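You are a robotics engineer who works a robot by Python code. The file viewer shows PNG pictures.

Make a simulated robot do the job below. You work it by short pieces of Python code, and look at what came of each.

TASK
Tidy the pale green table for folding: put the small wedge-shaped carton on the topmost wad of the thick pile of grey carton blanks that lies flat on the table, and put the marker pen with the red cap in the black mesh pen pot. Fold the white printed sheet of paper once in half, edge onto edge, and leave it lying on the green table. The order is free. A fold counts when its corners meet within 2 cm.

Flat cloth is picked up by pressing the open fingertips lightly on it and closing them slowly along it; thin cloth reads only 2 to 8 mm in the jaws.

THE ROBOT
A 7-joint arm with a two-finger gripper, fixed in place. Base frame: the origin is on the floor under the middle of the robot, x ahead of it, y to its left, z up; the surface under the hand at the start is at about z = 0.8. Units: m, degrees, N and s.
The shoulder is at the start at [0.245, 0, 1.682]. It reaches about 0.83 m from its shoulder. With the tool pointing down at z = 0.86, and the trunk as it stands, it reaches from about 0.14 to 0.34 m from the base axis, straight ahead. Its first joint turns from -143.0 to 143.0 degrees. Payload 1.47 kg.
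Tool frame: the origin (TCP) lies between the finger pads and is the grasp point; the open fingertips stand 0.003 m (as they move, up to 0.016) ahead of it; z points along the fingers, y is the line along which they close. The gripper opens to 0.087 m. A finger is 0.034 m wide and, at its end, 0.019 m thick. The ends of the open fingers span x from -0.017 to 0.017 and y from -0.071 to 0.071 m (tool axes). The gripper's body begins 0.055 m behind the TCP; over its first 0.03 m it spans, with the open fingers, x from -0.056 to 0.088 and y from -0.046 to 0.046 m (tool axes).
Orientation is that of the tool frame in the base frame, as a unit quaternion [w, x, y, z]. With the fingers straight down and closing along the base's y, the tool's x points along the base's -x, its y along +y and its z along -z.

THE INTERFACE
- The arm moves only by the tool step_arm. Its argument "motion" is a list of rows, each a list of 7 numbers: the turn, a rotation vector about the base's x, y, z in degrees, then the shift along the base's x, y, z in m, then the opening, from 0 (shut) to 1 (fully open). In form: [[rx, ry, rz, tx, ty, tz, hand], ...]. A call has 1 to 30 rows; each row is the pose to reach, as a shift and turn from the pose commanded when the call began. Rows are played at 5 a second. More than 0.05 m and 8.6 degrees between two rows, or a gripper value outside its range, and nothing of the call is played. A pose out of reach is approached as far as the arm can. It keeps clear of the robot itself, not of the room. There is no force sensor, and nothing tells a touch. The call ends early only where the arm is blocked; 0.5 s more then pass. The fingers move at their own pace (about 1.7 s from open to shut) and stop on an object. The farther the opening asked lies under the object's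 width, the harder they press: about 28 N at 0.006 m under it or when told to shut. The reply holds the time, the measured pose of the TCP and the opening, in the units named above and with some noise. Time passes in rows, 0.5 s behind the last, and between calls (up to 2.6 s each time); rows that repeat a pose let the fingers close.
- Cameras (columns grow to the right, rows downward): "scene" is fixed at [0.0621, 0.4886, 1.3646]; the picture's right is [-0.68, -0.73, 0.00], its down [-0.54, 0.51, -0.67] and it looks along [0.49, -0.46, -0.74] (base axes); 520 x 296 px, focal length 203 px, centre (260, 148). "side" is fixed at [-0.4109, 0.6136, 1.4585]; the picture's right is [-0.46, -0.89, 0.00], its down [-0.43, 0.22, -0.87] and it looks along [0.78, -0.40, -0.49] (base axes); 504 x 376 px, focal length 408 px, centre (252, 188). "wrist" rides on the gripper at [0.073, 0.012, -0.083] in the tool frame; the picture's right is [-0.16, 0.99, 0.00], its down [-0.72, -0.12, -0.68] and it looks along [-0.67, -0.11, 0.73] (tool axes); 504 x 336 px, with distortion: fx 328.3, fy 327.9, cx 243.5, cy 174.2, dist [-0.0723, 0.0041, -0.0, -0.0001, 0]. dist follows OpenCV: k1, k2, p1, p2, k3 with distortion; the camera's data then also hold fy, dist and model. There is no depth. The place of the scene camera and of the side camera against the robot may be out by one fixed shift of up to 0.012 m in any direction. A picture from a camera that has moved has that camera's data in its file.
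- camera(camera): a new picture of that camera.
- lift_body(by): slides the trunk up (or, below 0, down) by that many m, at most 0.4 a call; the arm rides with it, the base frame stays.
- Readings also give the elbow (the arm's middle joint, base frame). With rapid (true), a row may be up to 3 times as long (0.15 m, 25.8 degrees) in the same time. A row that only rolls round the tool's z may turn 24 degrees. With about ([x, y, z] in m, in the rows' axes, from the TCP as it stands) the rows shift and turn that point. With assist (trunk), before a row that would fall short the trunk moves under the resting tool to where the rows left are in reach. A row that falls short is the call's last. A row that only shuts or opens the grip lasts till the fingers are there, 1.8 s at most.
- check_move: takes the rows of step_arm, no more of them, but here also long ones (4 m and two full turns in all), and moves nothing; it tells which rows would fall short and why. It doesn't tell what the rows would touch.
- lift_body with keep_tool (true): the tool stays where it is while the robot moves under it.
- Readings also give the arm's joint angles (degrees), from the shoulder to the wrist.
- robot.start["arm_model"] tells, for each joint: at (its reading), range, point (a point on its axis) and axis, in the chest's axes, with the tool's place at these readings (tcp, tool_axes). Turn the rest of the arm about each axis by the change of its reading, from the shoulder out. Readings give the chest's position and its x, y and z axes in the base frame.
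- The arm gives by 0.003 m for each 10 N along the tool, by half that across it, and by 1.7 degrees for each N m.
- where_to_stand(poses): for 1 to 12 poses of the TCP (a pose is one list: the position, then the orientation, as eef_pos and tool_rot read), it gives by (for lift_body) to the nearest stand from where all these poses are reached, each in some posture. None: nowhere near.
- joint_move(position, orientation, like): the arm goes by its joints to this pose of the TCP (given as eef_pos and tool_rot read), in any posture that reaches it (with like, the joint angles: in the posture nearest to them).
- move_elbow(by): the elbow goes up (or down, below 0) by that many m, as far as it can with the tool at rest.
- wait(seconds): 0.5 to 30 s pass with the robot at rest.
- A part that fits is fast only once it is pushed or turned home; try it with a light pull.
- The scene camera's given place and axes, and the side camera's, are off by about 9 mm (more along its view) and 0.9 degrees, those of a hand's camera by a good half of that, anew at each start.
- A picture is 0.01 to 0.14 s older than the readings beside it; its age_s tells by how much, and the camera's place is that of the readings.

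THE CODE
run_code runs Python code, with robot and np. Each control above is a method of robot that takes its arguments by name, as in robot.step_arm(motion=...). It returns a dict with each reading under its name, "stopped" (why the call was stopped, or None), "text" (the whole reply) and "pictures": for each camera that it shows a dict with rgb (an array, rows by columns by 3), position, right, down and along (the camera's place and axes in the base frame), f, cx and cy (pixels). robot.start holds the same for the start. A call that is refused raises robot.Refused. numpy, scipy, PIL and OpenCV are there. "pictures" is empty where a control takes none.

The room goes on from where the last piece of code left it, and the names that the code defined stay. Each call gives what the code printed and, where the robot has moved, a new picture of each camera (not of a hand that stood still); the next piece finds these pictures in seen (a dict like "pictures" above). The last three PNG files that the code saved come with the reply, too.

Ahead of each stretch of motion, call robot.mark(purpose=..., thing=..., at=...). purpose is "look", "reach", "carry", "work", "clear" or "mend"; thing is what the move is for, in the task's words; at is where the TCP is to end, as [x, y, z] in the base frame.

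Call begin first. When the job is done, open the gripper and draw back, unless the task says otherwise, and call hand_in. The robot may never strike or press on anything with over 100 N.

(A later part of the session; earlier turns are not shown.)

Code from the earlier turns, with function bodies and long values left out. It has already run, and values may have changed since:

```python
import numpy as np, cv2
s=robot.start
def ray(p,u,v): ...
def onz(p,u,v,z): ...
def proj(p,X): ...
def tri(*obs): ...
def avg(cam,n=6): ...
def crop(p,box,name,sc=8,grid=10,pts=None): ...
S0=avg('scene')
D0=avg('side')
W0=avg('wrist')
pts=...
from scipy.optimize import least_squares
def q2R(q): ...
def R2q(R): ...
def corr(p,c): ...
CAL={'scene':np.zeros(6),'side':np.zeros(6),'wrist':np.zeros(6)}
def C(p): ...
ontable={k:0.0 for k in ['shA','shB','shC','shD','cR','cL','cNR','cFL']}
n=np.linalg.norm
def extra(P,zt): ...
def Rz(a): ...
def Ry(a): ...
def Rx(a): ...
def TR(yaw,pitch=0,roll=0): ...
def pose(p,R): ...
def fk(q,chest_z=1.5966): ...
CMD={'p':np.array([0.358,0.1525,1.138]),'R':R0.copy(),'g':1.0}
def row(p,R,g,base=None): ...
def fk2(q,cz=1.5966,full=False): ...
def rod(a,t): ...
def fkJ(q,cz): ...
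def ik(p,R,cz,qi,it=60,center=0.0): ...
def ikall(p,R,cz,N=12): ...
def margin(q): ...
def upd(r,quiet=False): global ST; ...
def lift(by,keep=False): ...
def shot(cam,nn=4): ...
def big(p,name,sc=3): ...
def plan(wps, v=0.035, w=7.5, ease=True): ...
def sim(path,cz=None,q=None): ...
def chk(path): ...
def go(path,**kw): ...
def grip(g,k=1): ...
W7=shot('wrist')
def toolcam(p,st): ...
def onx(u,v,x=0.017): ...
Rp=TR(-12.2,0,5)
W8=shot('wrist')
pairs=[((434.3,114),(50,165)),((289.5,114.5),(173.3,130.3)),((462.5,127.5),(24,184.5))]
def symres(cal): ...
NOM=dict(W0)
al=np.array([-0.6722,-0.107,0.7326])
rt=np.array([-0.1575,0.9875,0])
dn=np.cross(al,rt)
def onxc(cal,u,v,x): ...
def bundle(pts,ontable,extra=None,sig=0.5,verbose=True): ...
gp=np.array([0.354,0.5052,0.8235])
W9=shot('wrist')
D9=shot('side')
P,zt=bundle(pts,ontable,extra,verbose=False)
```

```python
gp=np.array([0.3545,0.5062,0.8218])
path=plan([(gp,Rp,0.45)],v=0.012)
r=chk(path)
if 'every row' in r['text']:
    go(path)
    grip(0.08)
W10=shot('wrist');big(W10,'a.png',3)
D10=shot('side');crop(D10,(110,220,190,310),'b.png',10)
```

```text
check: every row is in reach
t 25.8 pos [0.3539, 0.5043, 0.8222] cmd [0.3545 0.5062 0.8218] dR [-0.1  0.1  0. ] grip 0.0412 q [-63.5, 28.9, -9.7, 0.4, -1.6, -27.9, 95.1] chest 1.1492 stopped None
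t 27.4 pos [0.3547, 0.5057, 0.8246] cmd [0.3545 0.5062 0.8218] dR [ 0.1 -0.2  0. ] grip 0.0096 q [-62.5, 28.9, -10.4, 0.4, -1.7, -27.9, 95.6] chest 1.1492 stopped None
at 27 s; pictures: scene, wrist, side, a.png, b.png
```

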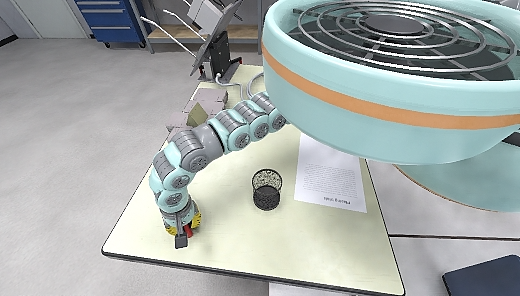

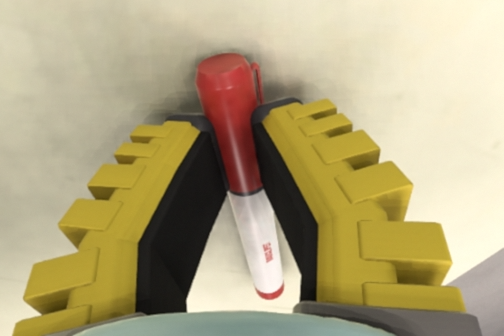

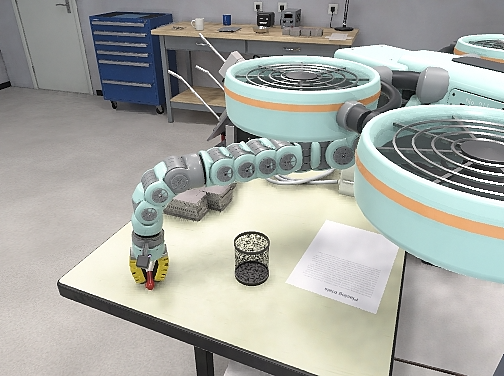

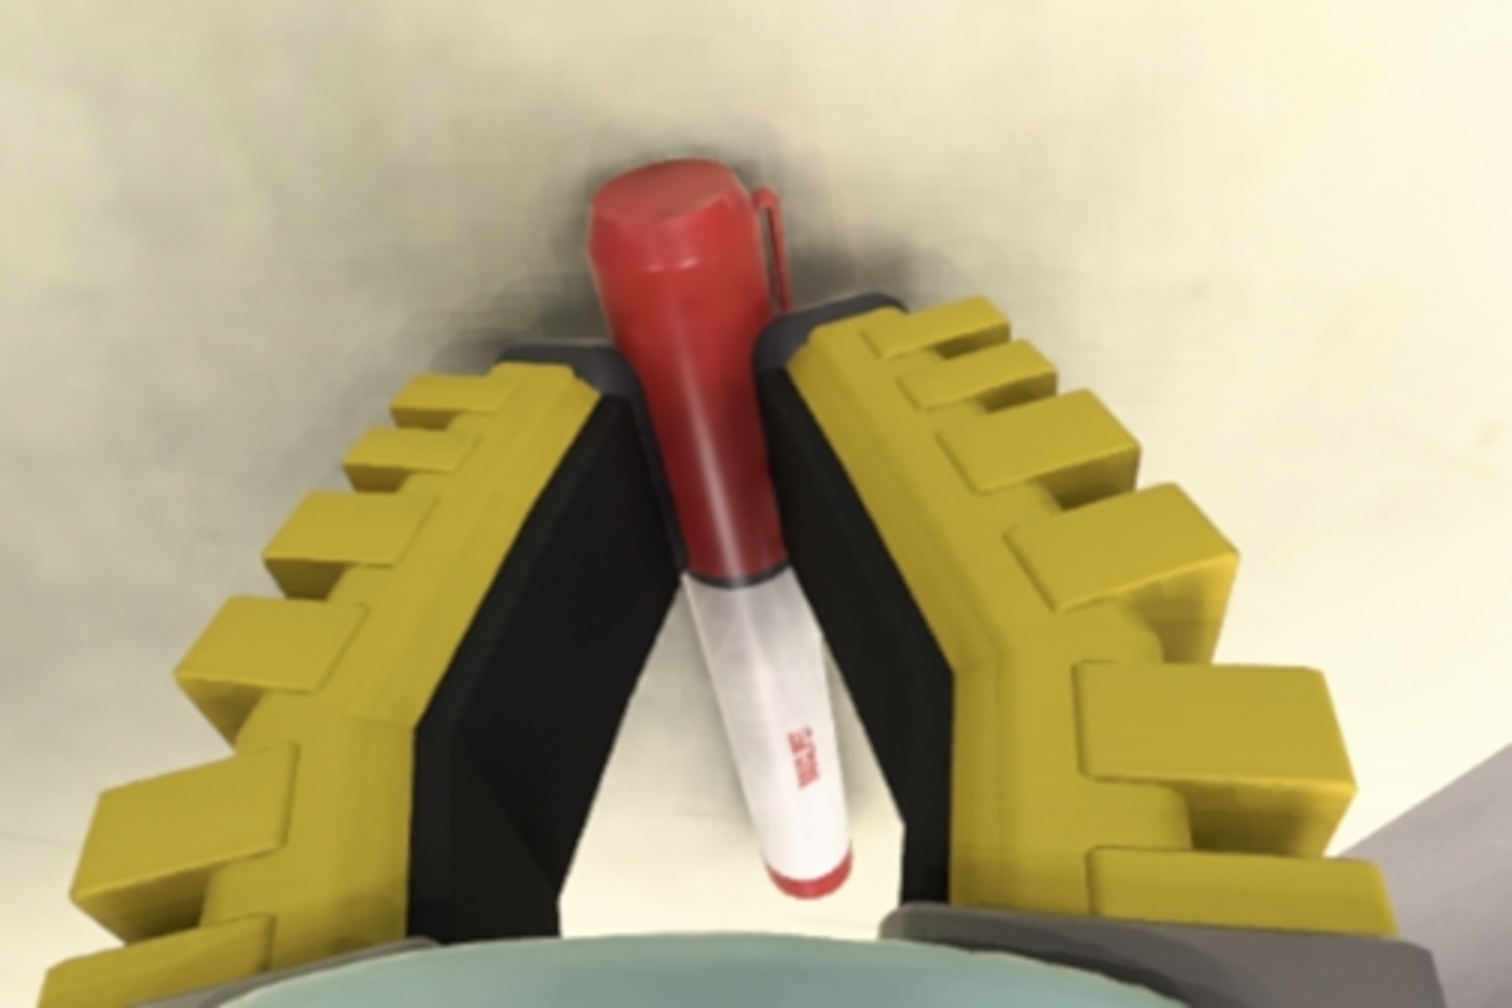

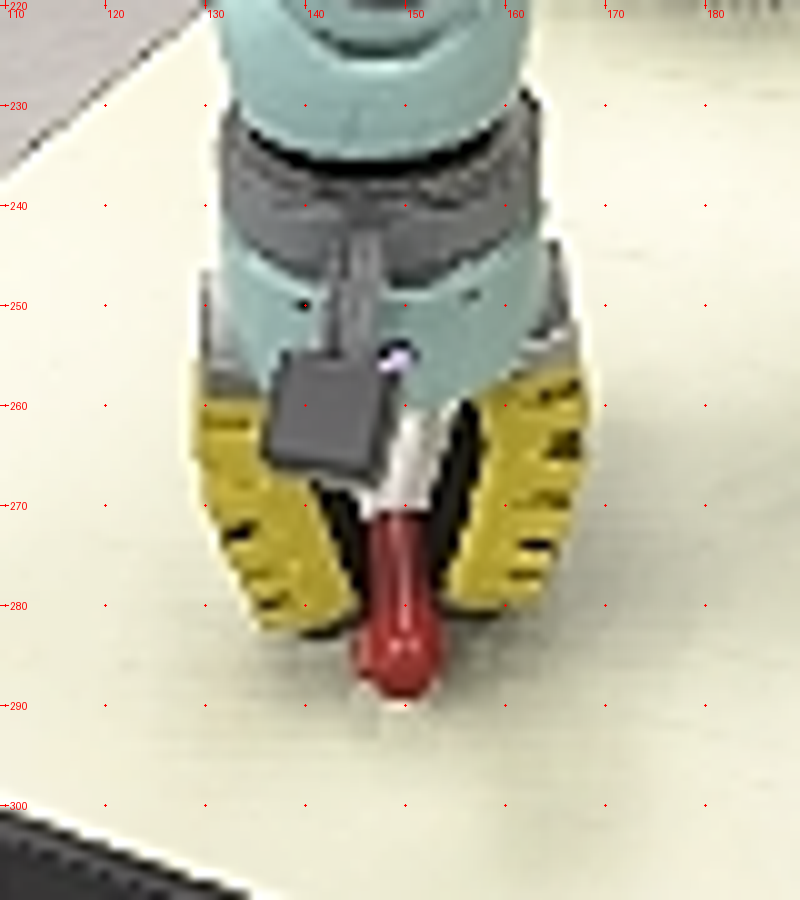

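```python
gp=np.array([0.3545,0.5062,0.8170])
robot.mark(purpose='mend',thing='marker pen with the red cap',at=gp.tolist())
p0=CMD['p'].copy()
go([(p0,Rp,0.3),(p0,Rp,0.3),(p0,Rp,0.3),((p0+gp)/2,Rp,0.3),(gp,Rp,0.3)])
grip(0.06)
W10=shot('wrist');big(W10,'a.png',3)
D10=shot('side');crop(D10,(110,220,190,310),'b.png',10)
```

```text
t 29.2 pos [0.3539, 0.504, 0.818] cmd [0.3545 0.5062 0.817 ] dR [ 0.1 -0.2  0.1] grip 0.0277 q [-62.7, 28.7, -10.3, 0.4, -1.9, -27.6, 95.5] chest 1.1492 stopped None
t 30.1 pos [0.354, 0.5044, 0.8187] cmd [0.3545 0.5062 0.817 ] dR [ 0.1 -0.2  0.1] grip 0.0123 q [-62.9, 28.7, -10.2, 0.4, -1.9, -27.6, 95.4] chest 1.1492 stopped None
at 30 s; pictures: scene, wrist, side, a.png, b.png
```

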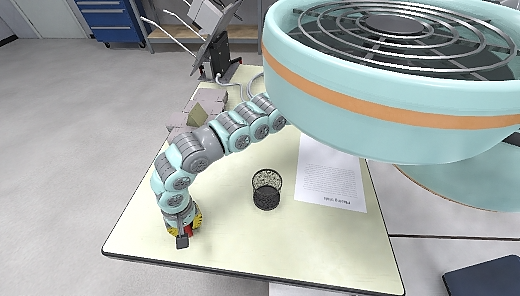

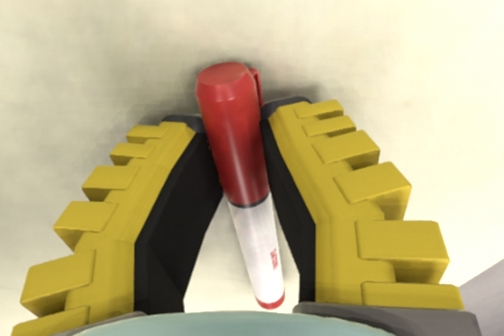

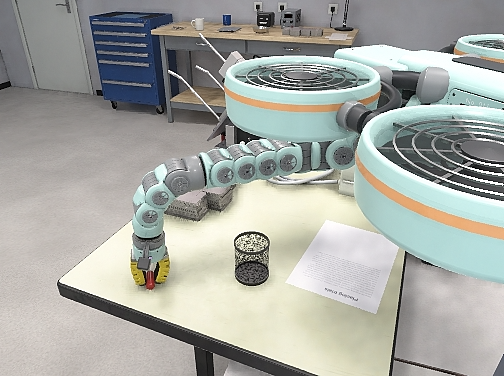

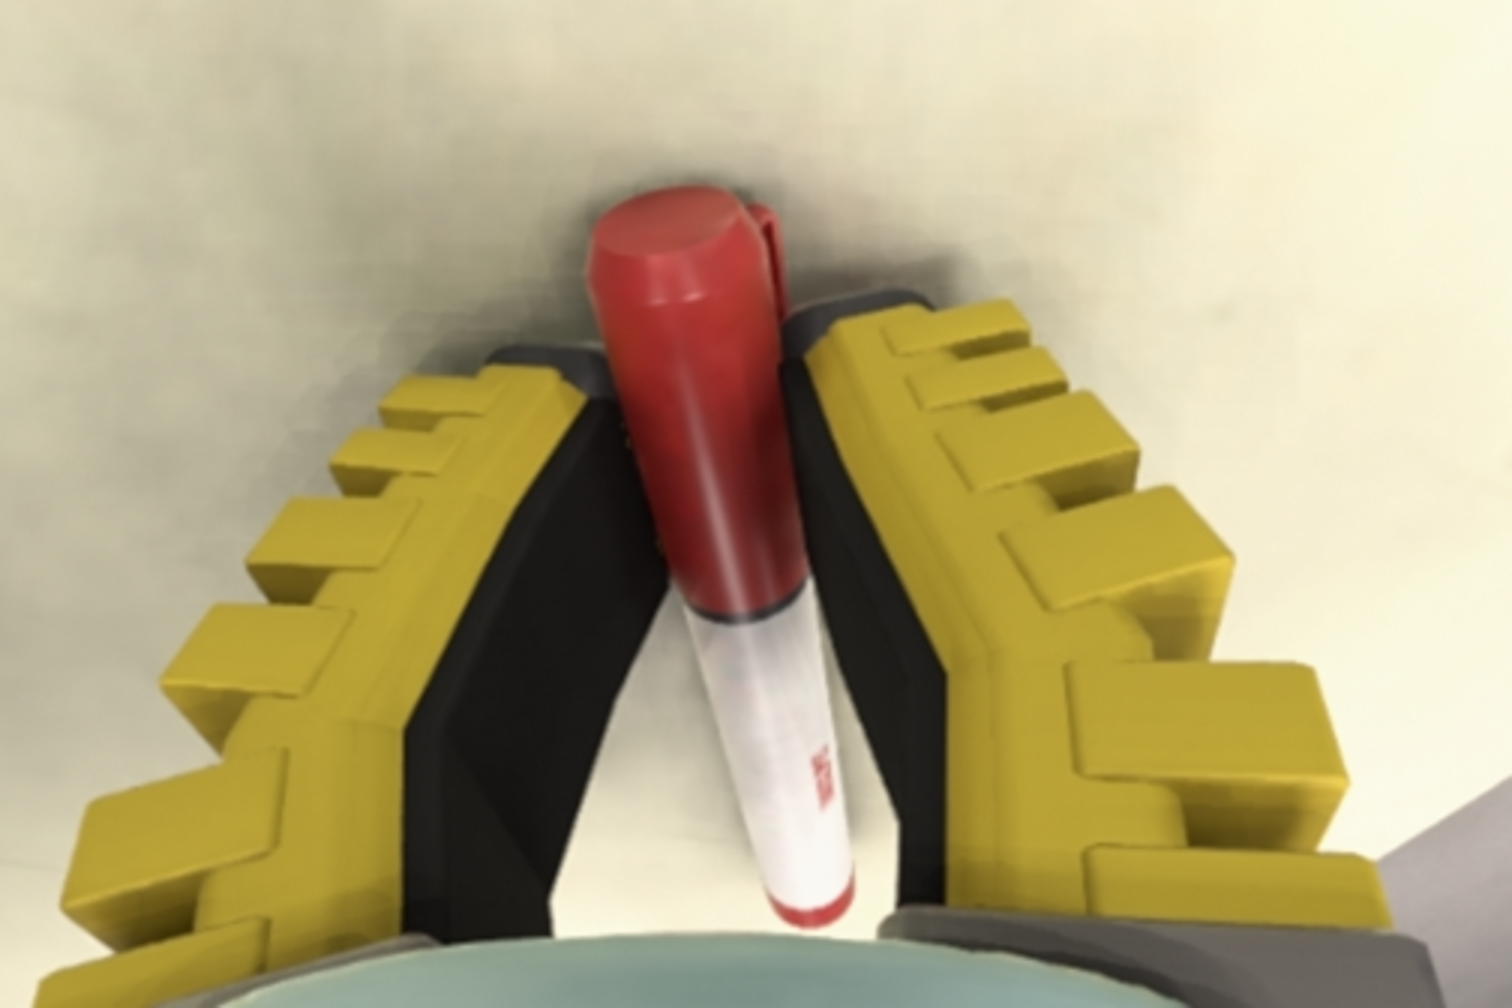

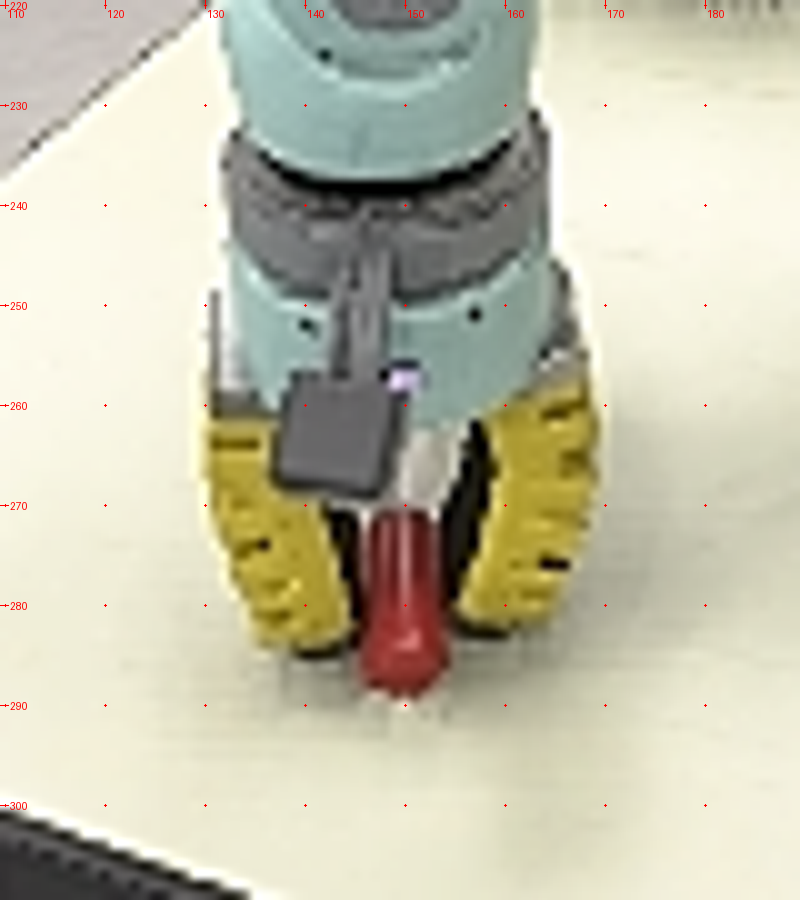

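```python
pot=np.array([0.2675,0.2828])
# pen axis in tool frame
def pen_tcp(R,zend,xy=pot,L=0.107):
    end=R@np.array([-L,0,0.006]);mid=R@np.array([-L*0.6,0,0.006])
    return np.array([xy[0]-mid[0],xy[1]-mid[1],zend-end[2]])
old=dict(CMD)
for by in (0.22,0.27):
  for yaw,pit in ((-30,75),(-45,80),(-60,80),(-75,80)):
    CMD.update(old);CMD['p']=old['p']+[0,0,by];Rq=TR(yaw,pit)
    top=pen_tcp(Rq,0.925);bot=pen_tcp(Rq,0.818)
    path=plan([(top,Rq,0.06),(bot,Rq,0.06)])
    print(by,yaw,pit,top,bot,end=' ');sim(path,cz=1.1492+by)
CMD.update(old)
```

```text
0.22 -30 75 [0.2581 0.2882 1.0299] [0.2581 0.2882 0.9229] sim rows 15 worst 0.1236 q [  0.  20. -19. -14.  56. -22.  20.] min arm z 1.035
0.22 -45 80 [0.2638 0.2865 1.0314] [0.2638 0.2865 0.9244] sim rows 16 worst 0.1833 q [ 47.  12. -25. -13.  21. -19.  34.] min arm z 1.007
0.22 -60 80 [0.2649 0.2873 1.0314] [0.2649 0.2873 0.9244] sim rows 17 worst 0.2497 q [ 63.  11. -22. -17.  18. -15.  26.] min arm z 0.994
0.22 -75 80 [0.2661 0.2879 1.0314] [0.2661 0.2879 0.9244] sim rows 18 worst 0.3187 q [ -7.  37. -36. -17.  96. -21.  56.] min arm z 1.217
0.27 -30 75 [0.2581 0.2882 1.0299] [0.2581 0.2882 0.9229] sim rows 15 worst 0.1101 q [-15.  15.  -9.  -7.  50. -25.  25.] min arm z 1.039
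0.27 -45 80 [0.2638 0.2865 1.0314] [0.2638 0.2865 0.9244] sim rows 16 worst 0.1796 q [ 31.   9. -17.  -6.  21. -24.  32.] min arm z 1.015
0.27 -60 80 [0.2649 0.2873 1.0314] [0.2649 0.2873 0.9244] sim rows 17 worst 0.2593 q [ 55.   8. -16. -12.  15. -18.  24.] min arm z 1.008
0.27 -75 80 [0.2661 0.2879 1.0314] [0.2661 0.2879 0.9244] sim rows 18 worst 0.3215 q [ 65.   8. -12. -15.  24. -14.   7.] min arm z 1.003
at 30 s; pictures: none, as the robot has not moved
```

```python
for by in (0.2,0.25):
  for yaw,pit in ((-12,70),(-30,75),(-45,80),(-60,80),(-75,80)):
    CMD.update(old);CMD['p']=old['p']+[0,0,by];Rq=TR(yaw,pit)
    top=pen_tcp(Rq,0.925);bot=pen_tcp(Rq,0.818)
    path=plan([(top,Rq,0.06),(bot,Rq,0.06)])
    print(by,yaw,pit,end=' ');chk(path)
CMD.update(old)
```

```text
0.2 -12 70 check: every row is in reach
0.2 -30 75 check: every row is in reach
0.2 -45 80 check: every row is in reach
0.2 -60 80 check: every row is in reach
0.2 -75 80 check: would fall short: row 10 (row 10: joint 4 at its end (1 is at the shoulder); short by 0.004 m and 2.0 degrees; another posture of the arm reaches the last pose; with assist the robot looks for a place from which the rows are in reach)
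0.25 -12 70 check: every row is in reach
0.25 -30 75 check: every row is in reach
0.25 -45 80 check: every row is in reach
0.25 -60 80 check: every row is in reach
0.25 -75 80 check: every row is in reach
at 30 s; pictures: scene, wrist, side
```

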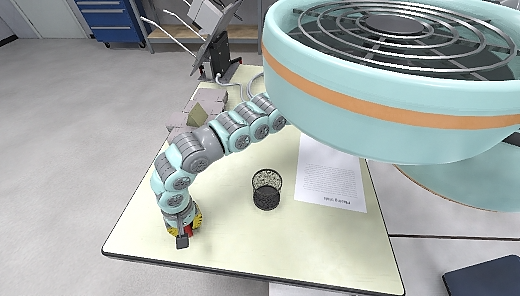

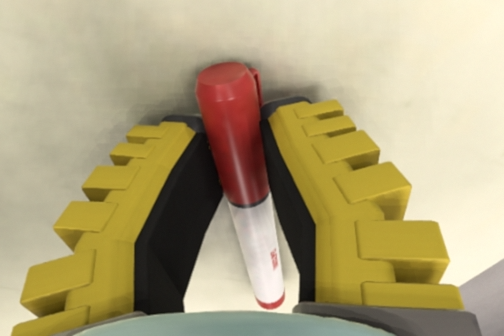

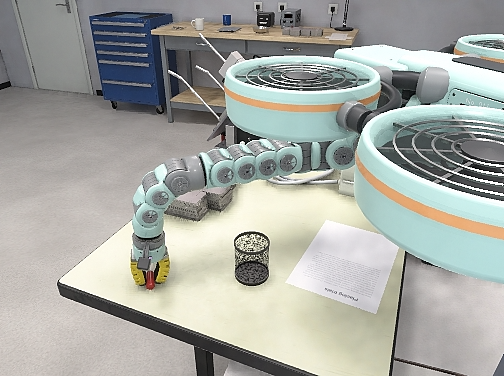

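```python
Rq=TR(-45,77);top=pen_tcp(Rq,0.925);bot=pen_tcp(Rq,0.816)
robot.mark(purpose='carry',thing='marker pen with the red cap',at=bot.tolist())
lift(0.25)
W11=shot('wrist')
if ST['grip_width']>0.011:
    path=plan([(top,Rq,0.06)])
    r=chk(path)
    if 'every row' in r['text']: go(path)
W12=shot('wrist');big(W12,'a.png',2)
D12=shot('side');S12=shot('scene');crop(D12,(190,120,340,300),'b.png',6);crop(S12,(210,90,330,220),'c.png',8)
```

```text
t 33.7 pos [0.3532, 0.5036, 1.0659] cmd [0.3545 0.5062 1.067 ] dR [ 0.1 -0.2  0.1] grip 0.0065 q [-63.4, 28.5, -9.8, 0.4, -2.0, -27.5, 95.2] chest 1.3994 stopped None
at 34 s; pictures: scene, wrist, side, a.png, b.png, c.png
```

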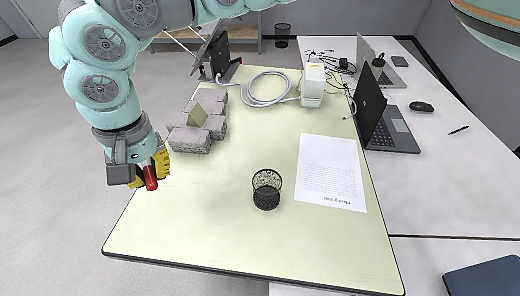

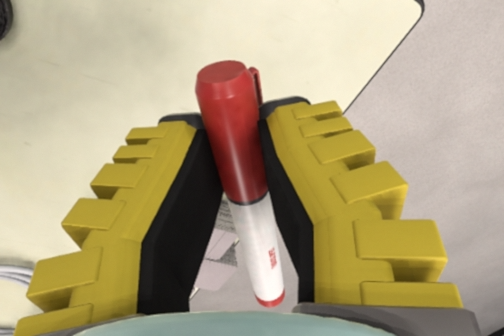

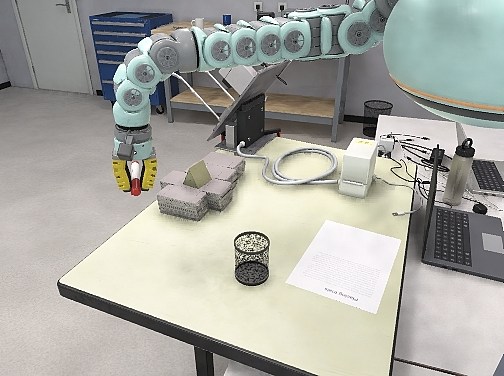

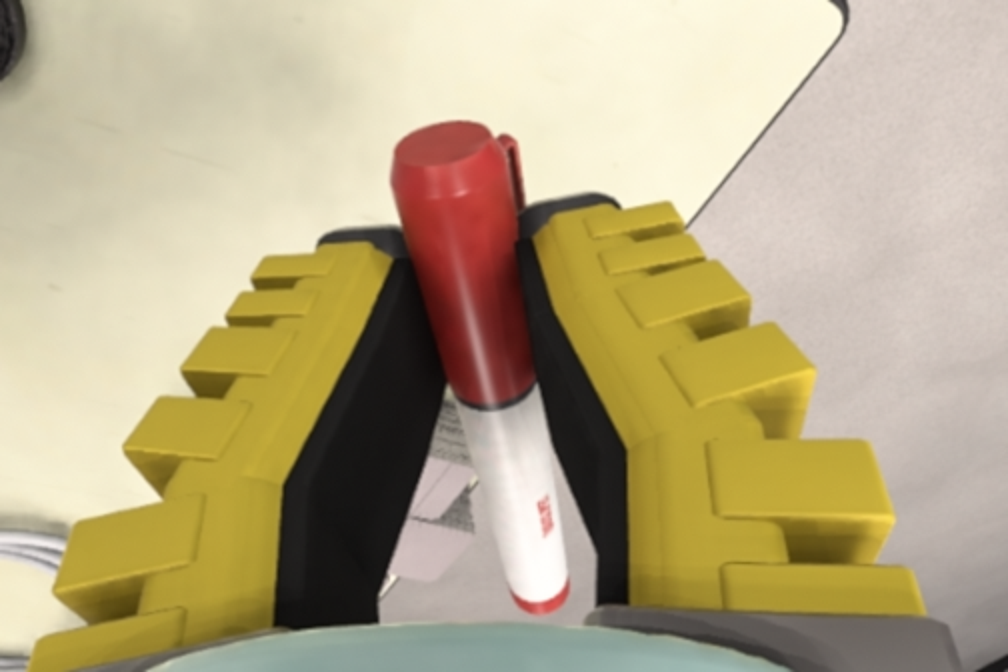

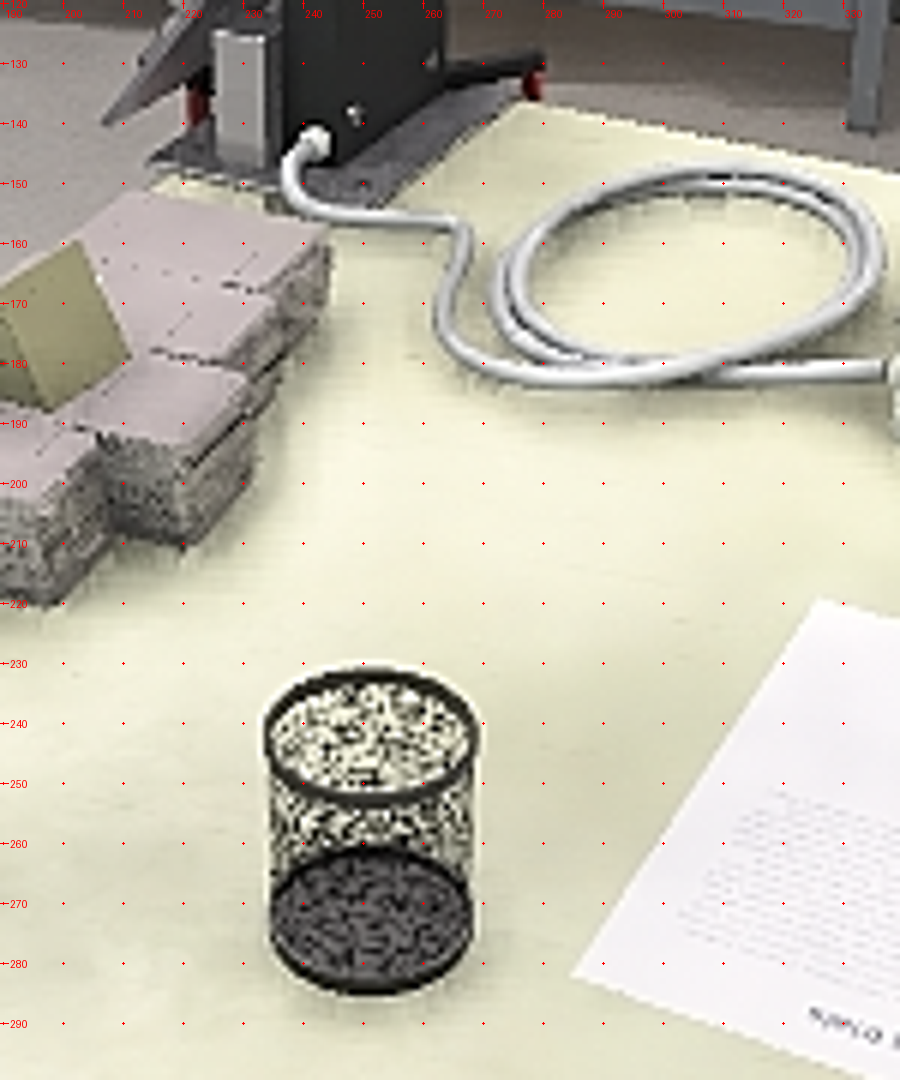

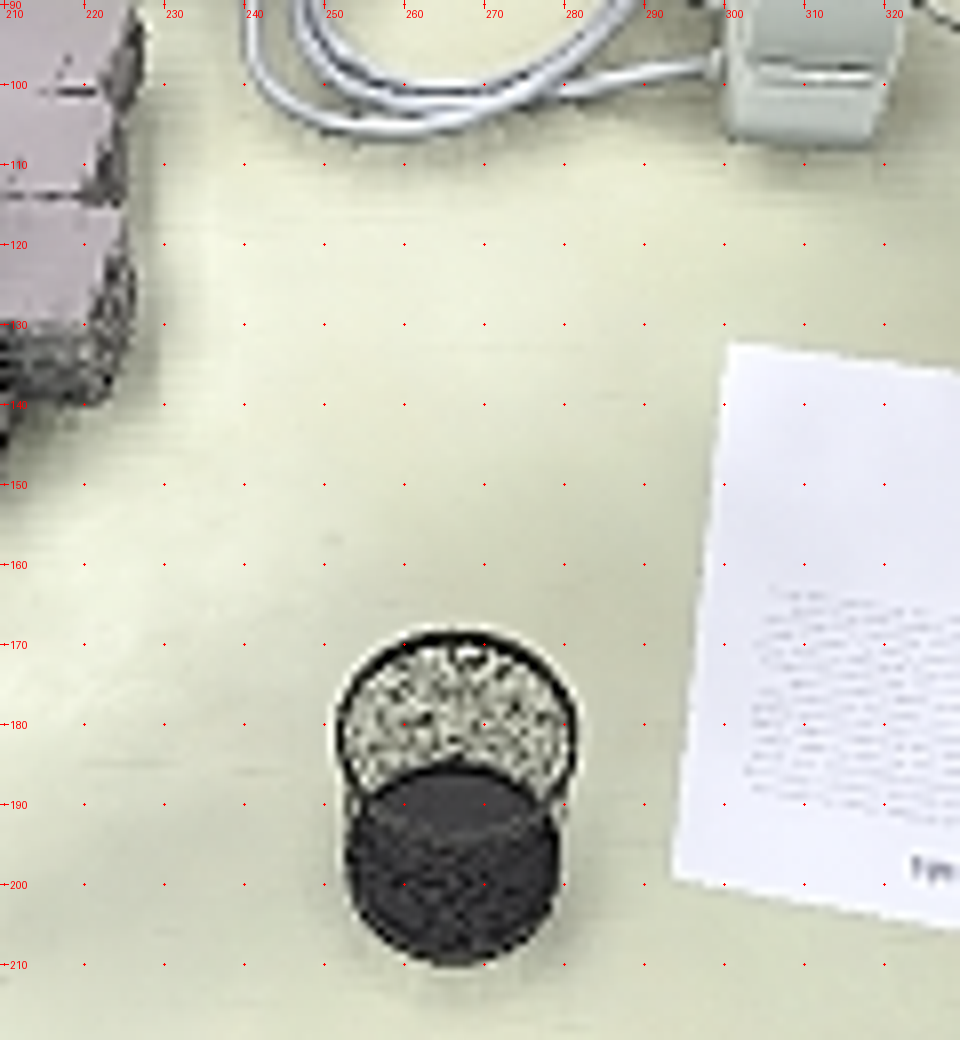

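```python
path=plan([(top,Rq,0.06)])
r=chk(path)
if 'every row' in r['text']: go(path)
W12=shot('wrist');big(W12,'a.png',2)
D12=shot('side');S12=shot('scene');crop(D12,(190,120,340,300),'b.png',6);crop(S12,(210,90,330,220),'c.png',8)
```

```text
check: every row is in reach
t 38.4 pos [0.2598, 0.2856, 1.0308] cmd [0.2614 0.2889 1.0306] dR [-0.1  0.  -0.3] grip 0.0065 q [-50.7, -3.6, 15.9, 25.4, 108.1, -26.0, 92.1] chest 1.3986 stopped None
at 38 s; pictures: scene, wrist, side, a.png, b.png, c.png
```

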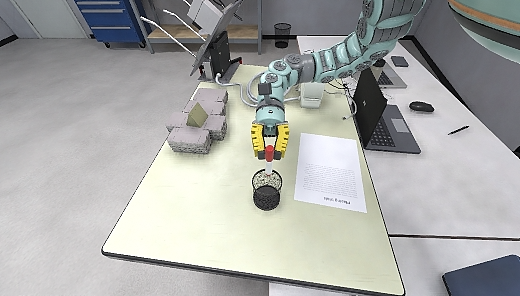

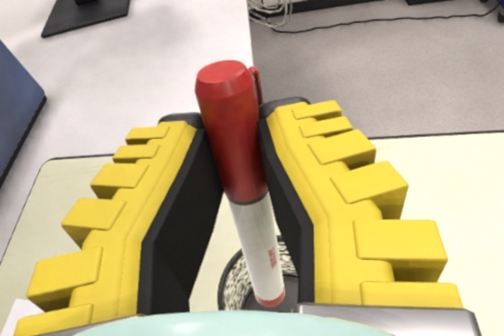

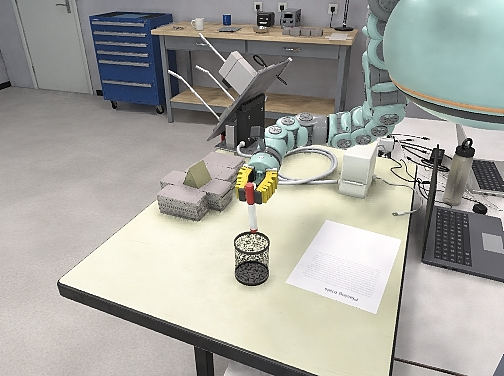

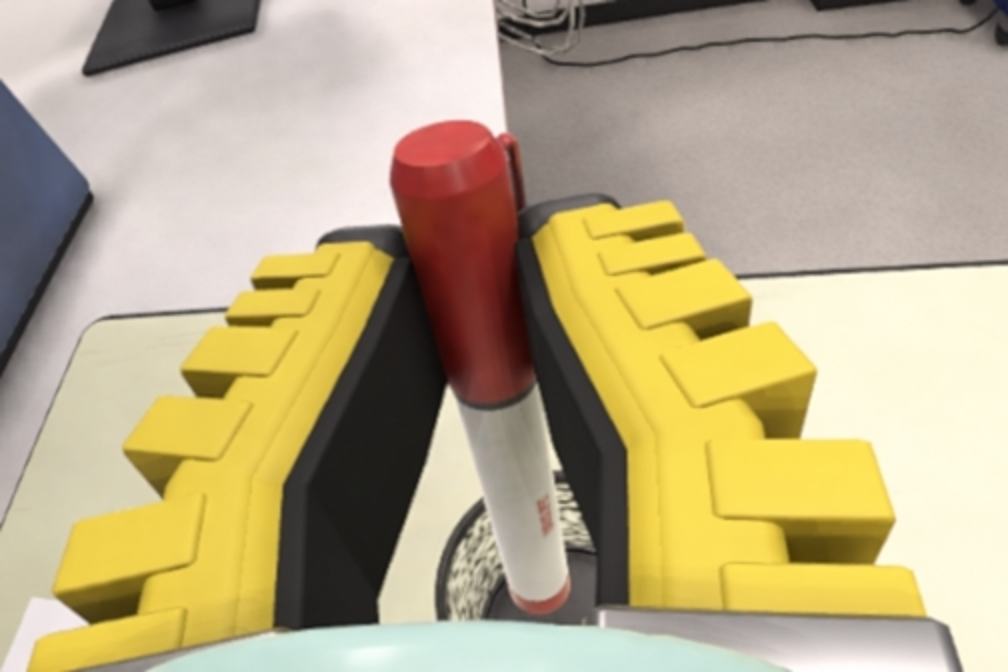

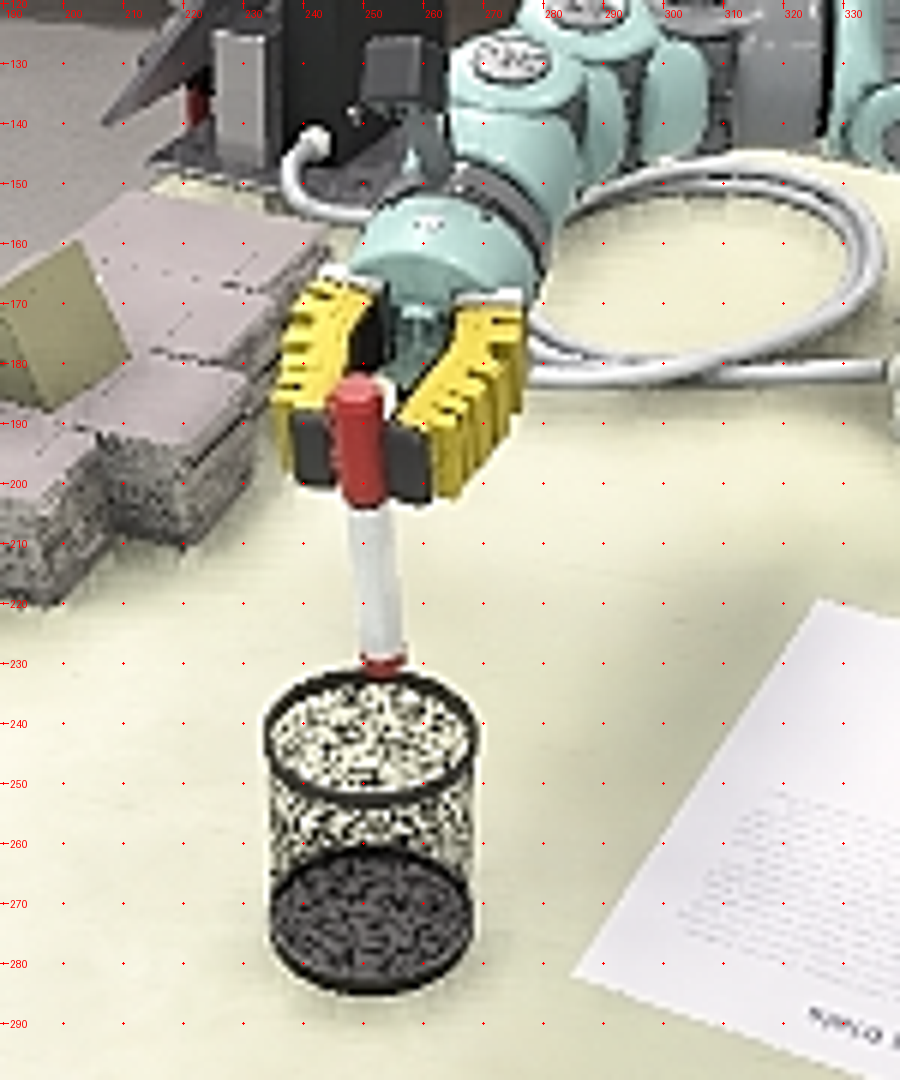

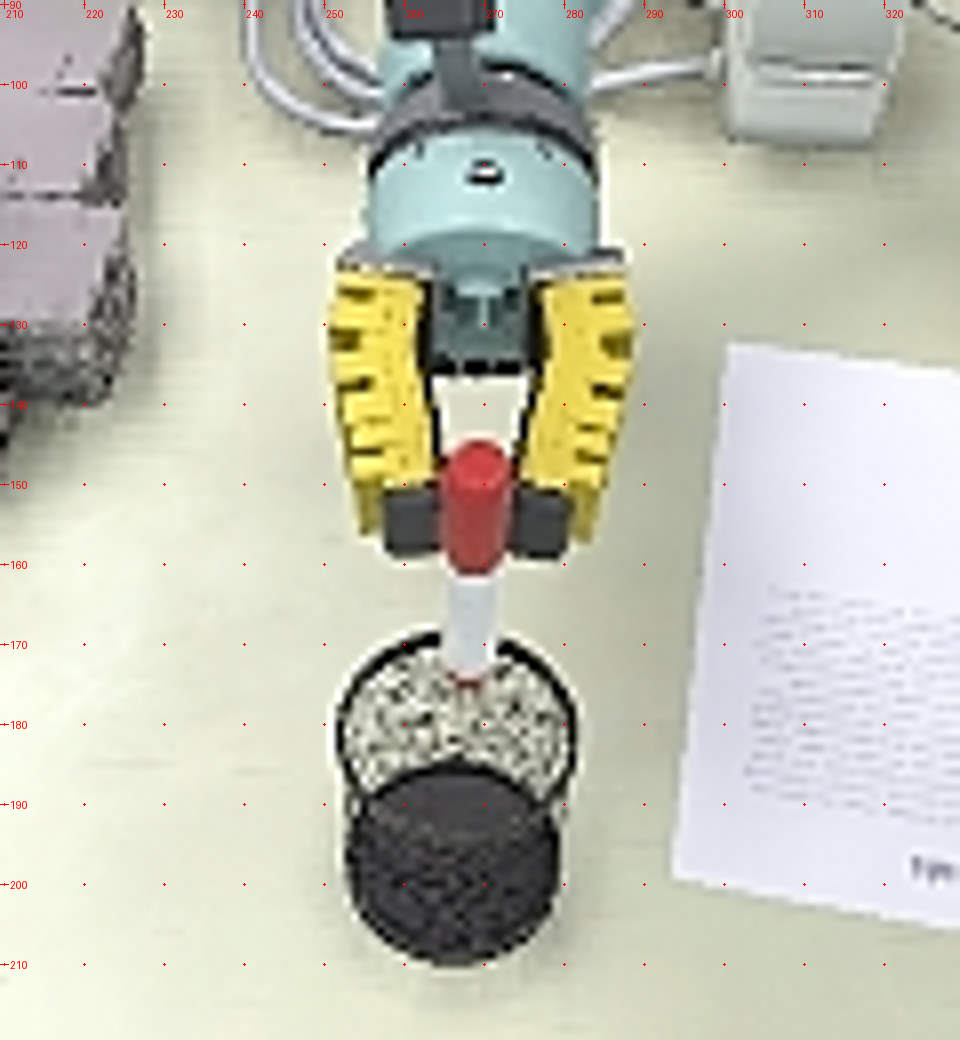

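```python
e=tri((C(D12),253.3,230),(C(S12),267.7,173.3));print(e,P['potTop'],P['potBot'])
bot=pen_tcp(Rq,0.818);print(bot)
if n(e[0][:2]-P['potTop'][:2])<0.018:
    path=plan([(bot,Rq,0.06)],v=0.025)
    r=chk(path)
    if 'every row' in r['text']: go(path)
W13=shot('wrist');big(W13,'a.png',2)
D13=shot('side');S13=shot('scene');crop(D13,(190,150,340,300),'b.png',6);crop(S13,(210,110,330,220),'c.png',8)
```

```text
(array([0.27  , 0.2766, 0.9292]), [np.float64(0.0007271766357932208), np.float64(0.0007271766357932045)]) [0.2677 0.2825 0.8987] [0.2677 0.2824 0.8084]
[0.2614 0.2889 0.9236]
check: every row is in reach
t 40.1 pos [0.2603, 0.287, 0.9242] cmd [0.2614 0.2889 0.9236] dR [-0.   0.1 -0.2] grip 0.0065 q [-54.7, -0.2, 8.9, 15.2, 98.8, -27.9, 62.3] chest 1.3986 stopped None
at 40 s; pictures: scene, wrist, side, a.png, b.png, c.png
```

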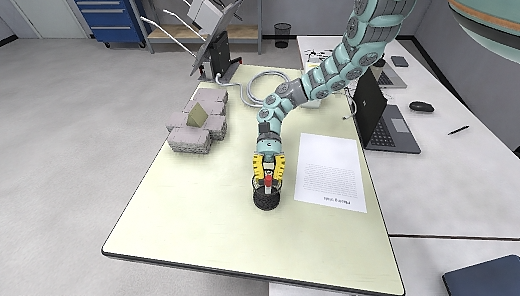

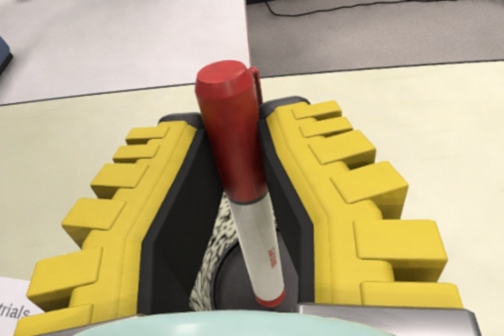

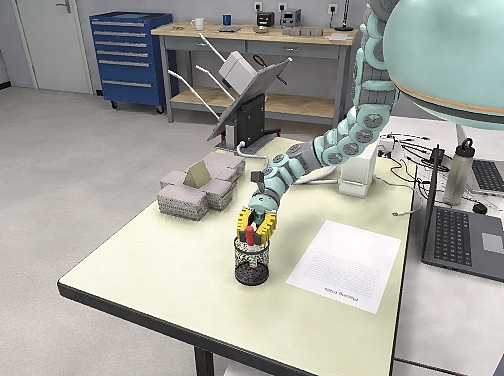

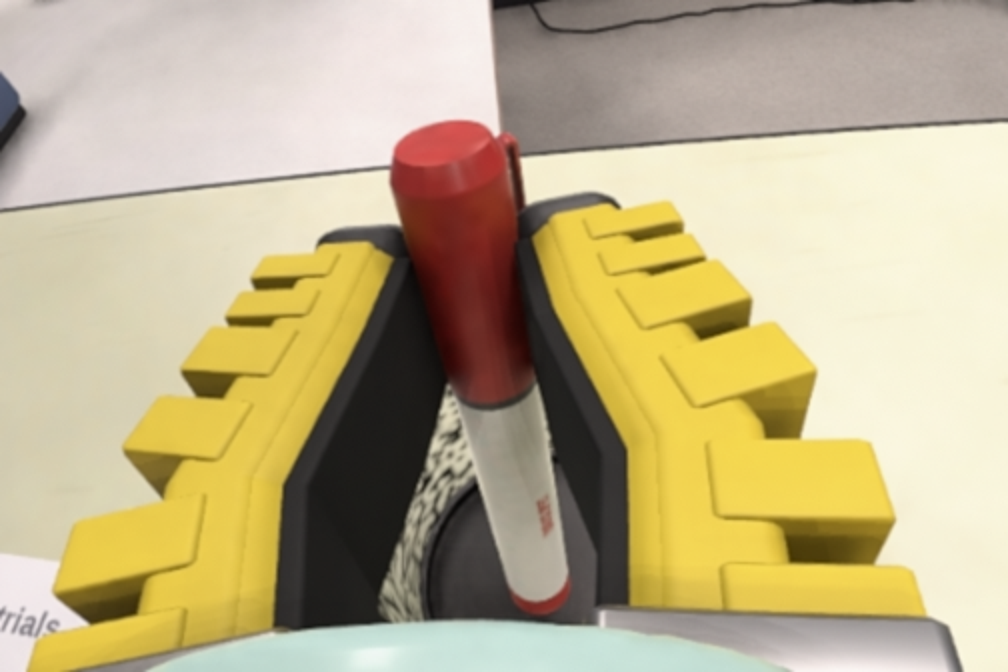

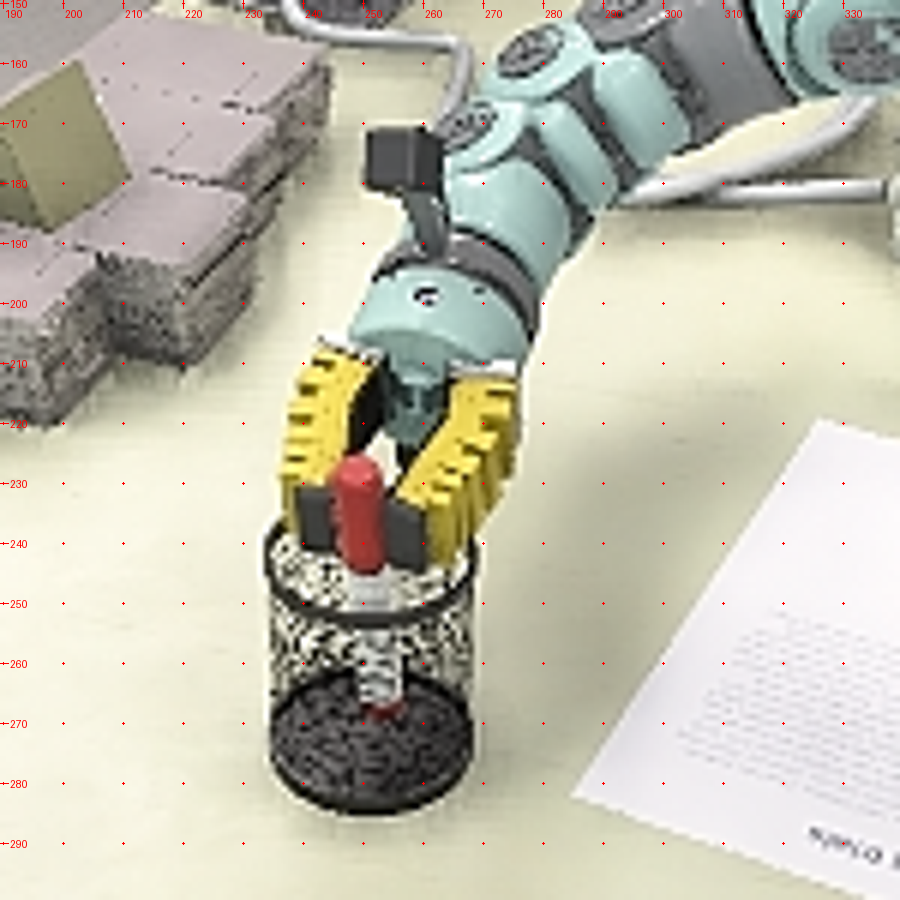

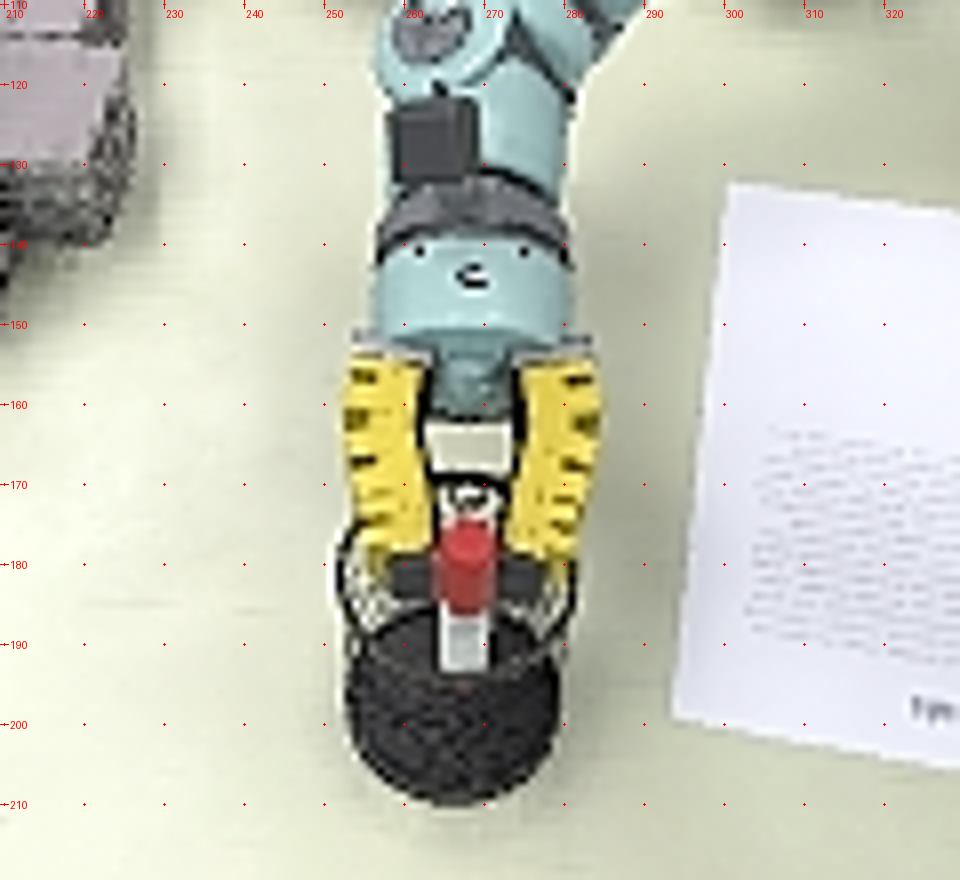

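```python
A_,B_,C_,D_=[P['sh'+k] for k in 'ABCD']
sc=(A_+B_+C_+D_)/4;eL=(C_+D_-A_-B_);eL[2]=0;eL/=n(eL);eW=np.array([eL[1],-eL[0],0]);yawS=np.degrees(np.arctan2(eL[1],eL[0]))-90
print(sc,eL,eW,yawS)
def SP(L,W,z): return np.array([*(sc+L*eL+W*eW)[:2],z])
old=dict(CMD)
zt_=Rq[:,2]
pA=[(CMD['p']-0.045*zt_+[0,0,0.012],Rq,0.45)]
for yw,sg in ((yawS,1),(yawS-180,-1)):
  for zpre in (0.87,0.90):
    Rsh=TR(yw)
    base=pA+[(SP(0,0,zpre),Rsh,0.85),(SP(0,0,0.81),Rsh,0.85)]
    print(yw,zpre,end=' ');chk(base)
  for d in (1,-1):
    for tilt in (45,60):
        tail=[(SP(0.03*d,0,0.90),TR(yw,0,-sg*d*15),0),(SP(0.08*d,0,0.90),TR(yw,0,-sg*d*35),0),(SP(0.13*d,0,0.835),TR(yw,0,-sg*d*tilt),0)]
        print('   dir',d,tilt,tail[-1][1][:,2]@eL,end=' ');chk(base+tail)
```

```text
[0.2098 0.0432 0.8039] [-0.5811  0.8138  0.    ] [0.8138 0.5811 0.    ] 35.52659785269209
35.52659785269209 0.87 check: every row is in reach
35.52659785269209 0.9 check: would fall short: row 2, 3 (row 2: the arm would meet the robot's body; short by 0.067 m and 30.0 degrees; another posture of the arm reaches the last pose; with assist the robot looks for a place from which the rows are in reach)
   dir 1 45 -0.7071067811865477 check: would fall short: row 2, 3, 6 (row 2: the arm would meet the robot's body; short by 0.067 m and 30.0 degrees; the last pose is in reach with the trunk moved by -0.05 m; with assist the robot looks for a place from which the rows are in reach)
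   dir 1 60 -0.8660254037844387 check: would fall short: row 2, 3, 6 (row 2: the arm would meet the robot's body; short by 0.067 m and 30.0 degrees; the last pose is in reach with the trunk moved by -0.1 m; with assist the robot looks for a place from which the rows are in reach)
   dir -1 45 0.7071067811865477 check: would fall short: row 2, 3, 4, 5, 6 (row 2: the arm would meet the robot's body; short by 0.067 m and 30.0 degrees; another posture of the arm reaches the last pose; with assist the robot looks for a place from which the rows are in reach)
   dir -1 60 0.8660254037844387 check: would fall short: row 2, 3, 4, 5, 6 (row 2: the arm would meet the robot's body; short by 0.067 m and 30.0 degrees; another posture of the arm reaches the last pose; with assist the robot looks for a place from which the rows are in reach)
-144.47340214730792 0.87 check: would fall short: row 2 (row 2: joint 3, 5 at its end (1 is at the shoulder); short by 0.12 m and 60.0 degrees; another posture of the arm reaches the last pose; with assist the robot looks for a place from which the rows are in reach)
-144.47340214730792 0.9 check: would fall short: row 2, 3 (row 2: the arm would meet the robot's body; short by 0.138 m and 70.0 degrees; another posture of the arm reaches the last pose; with assist the robot looks for a place from which the rows are in reach)
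   dir 1 45 -0.7071067811865476 check: would fall short: row 2, 3, 4, 5, 6 (row 2: the arm would meet the robot's body; short by 0.138 m and 70.0 degrees; the last pose is in reach with the trunk moved by -0.05 m; with assist the robot looks for a place from which the rows are in reach)
   dir 1 60 -0.8660254037844386 check: would fall short: row 2, 3, 4, 5, 6 (row 2: the arm would meet the robot's body; short by 0.138 m and 70.0 degrees; the last pose is in reach with the trunk moved by -0.1 m; with assist the robot looks for a place from which the rows are in reach)
   dir -1 45 0.7071067811865476 check: would fall short: row 2, 3, 4, 5, 6 (row 2: the arm would meet the robot's body; short by 0.138 m and 70.0 degrees; another posture of the arm reaches the last pose; with assist the robot looks for a place from which the rows are in reach)
   dir -1 60 0.8660254037844386 check: would fall short: row 2, 3, 4, 5, 6 (row 2: the arm would meet the robot's body; short by 0.138 m and 70.0 degrees; another posture of the arm reaches the last pose; with assist the robot looks for a place from which the rows are in reach)
at 40 s; pictures: scene, wrist, side
```

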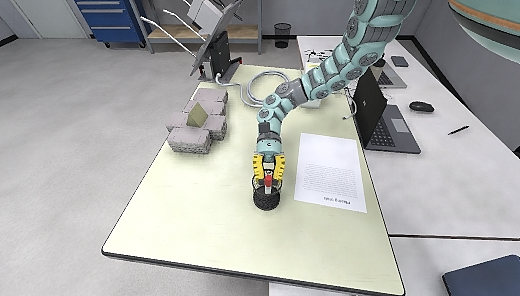

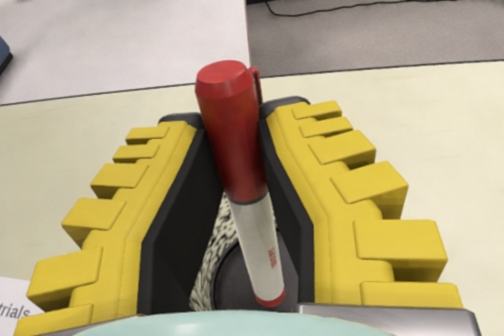

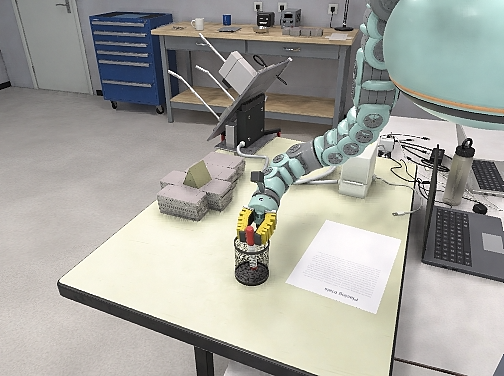

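```python
Rsh=TR(yawS)
for by in (0.06,0.09):
    CMD.update(old);CMD['p']=old['p']+[0,0,by];CMD['g']=0.45
    path=plan([(SP(0,0,0.89),Rsh,0.85)])
    path2=path+[(SP(0,0,0.85),Rsh,0.85),(SP(0,0,0.808),Rsh,0.85)]
    print(by,len(path),end=' ');chk(path2);sim(path2,cz=1.3986+by)
    for d in (1,-1):
      for lz in (0,0.05,0.1):
        tail=[(SP(0.0,0,0.86),Rsh,0),(SP(0.03*d,0,0.92),TR(yawS,0,-d*15),0),(SP(0.08*d,0,0.92),TR(yawS,0,-d*35),0),(SP(0.13*d,0,0.835+lz),TR(yawS,0,-d*55),0)]
        print('   dir',d,lz,end=' ');chk(path2+tail)
CMD.update(old)
```

```text
0.06 16 check: every row is in reach
sim rows 18 worst 0.0001 q [-138.  -11.    1.   23.    3.  -20.  102.] min arm z 1.071
   dir 1 0 check: would fall short: row 22 (row 22: the arm can't take that pose from this posture; short by 0.051 m and 12.0 degrees; the last pose is in reach with the trunk moved by -0.15 m; with assist the robot looks for a place from which the rows are in reach)
   dir 1 0.05 check: would fall short: row 22 (row 22: the arm can't take that pose from this posture; short by 0.026 m and 10.0 degrees; the last pose is in reach with the trunk moved by -0.1 m; with assist the robot looks for a place from which the rows are in reach)
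   dir 1 0.1 check: would fall short: row 22 (row 22: the arm can't take that pose from this posture; short by 0.005 m and 2.0 degrees; the last pose is in reach with the trunk moved by -0.05 m; with assist the robot looks for a place from which the rows are in reach)
   dir -1 0 check: would fall short: row 21, 22 (row 21: joint 2 at its end (1 is at the shoulder); short by 0.013 m and 5.0 degrees; the last pose is in reach with the trunk moved by -0.05 m; with assist the robot looks for a place from which the rows are in reach)
   dir -1 0.05 check: would fall short: row 21 (row 21: joint 2 at its end (1 is at the shoulder); short by 0.013 m and 5.0 degrees; another posture of the arm reaches the last pose; with assist the robot looks for a place from which the rows are in reach)
   dir -1 0.1 check: would fall short: row 21 (row 21: joint 2 at its end (1 is at the shoulder); short by 0.013 m and 5.0 degrees; another posture of the arm reaches the last pose; with assist the robot looks for a place from which the rows are in reach)
0.09 16 check: every row is in reach
sim rows 18 worst 0.0001 q [-123.   -9.   -1.   19.   -2.  -16.   88.] min arm z 1.075
   dir 1 0 check: would fall short: row 22 (row 22: the arm can't take that pose from this posture; short by 0.064 m and 14.0 degrees; the last pose is in reach with the trunk moved by -0.15 m; with assist the robot looks for a place from which the rows are in reach)
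   dir 1 0.05 check: would fall short: row 22 (row 22: the arm can't take that pose from this posture; short by 0.033 m and 12.0 degrees; the last pose is in reach with the trunk moved by -0.1 m; with assist the robot looks for a place from which the rows are in reach)
   dir 1 0.1 check: would fall short: row 22 (row 22: the arm can't take that pose from this posture; short by 0.017 m and 7.0 degrees; the last pose is in reach with the trunk moved by -0.05 m; with assist the robot looks for a place from which the rows are in reach)
   dir -1 0 check: would fall short: row 22 (row 22: the arm is stretched; short by 0.032 m and 6.0 degrees; the last pose is in reach with the trunk moved by -0.1 m; with assist the robot looks for a place from which the rows are in reach)
   dir -1 0.05 check: would fall short: row 22 (row 22: the arm can't take that pose from this posture; short by 0.005 m and 2.0 degrees; the last pose is in reach with the trunk moved by -0.05 m; with assist the robot looks for a place from which the rows are in reach)
   dir -1 0.1 check: every row is in reach
at 40 s; pictures: scene, wrist, side
```

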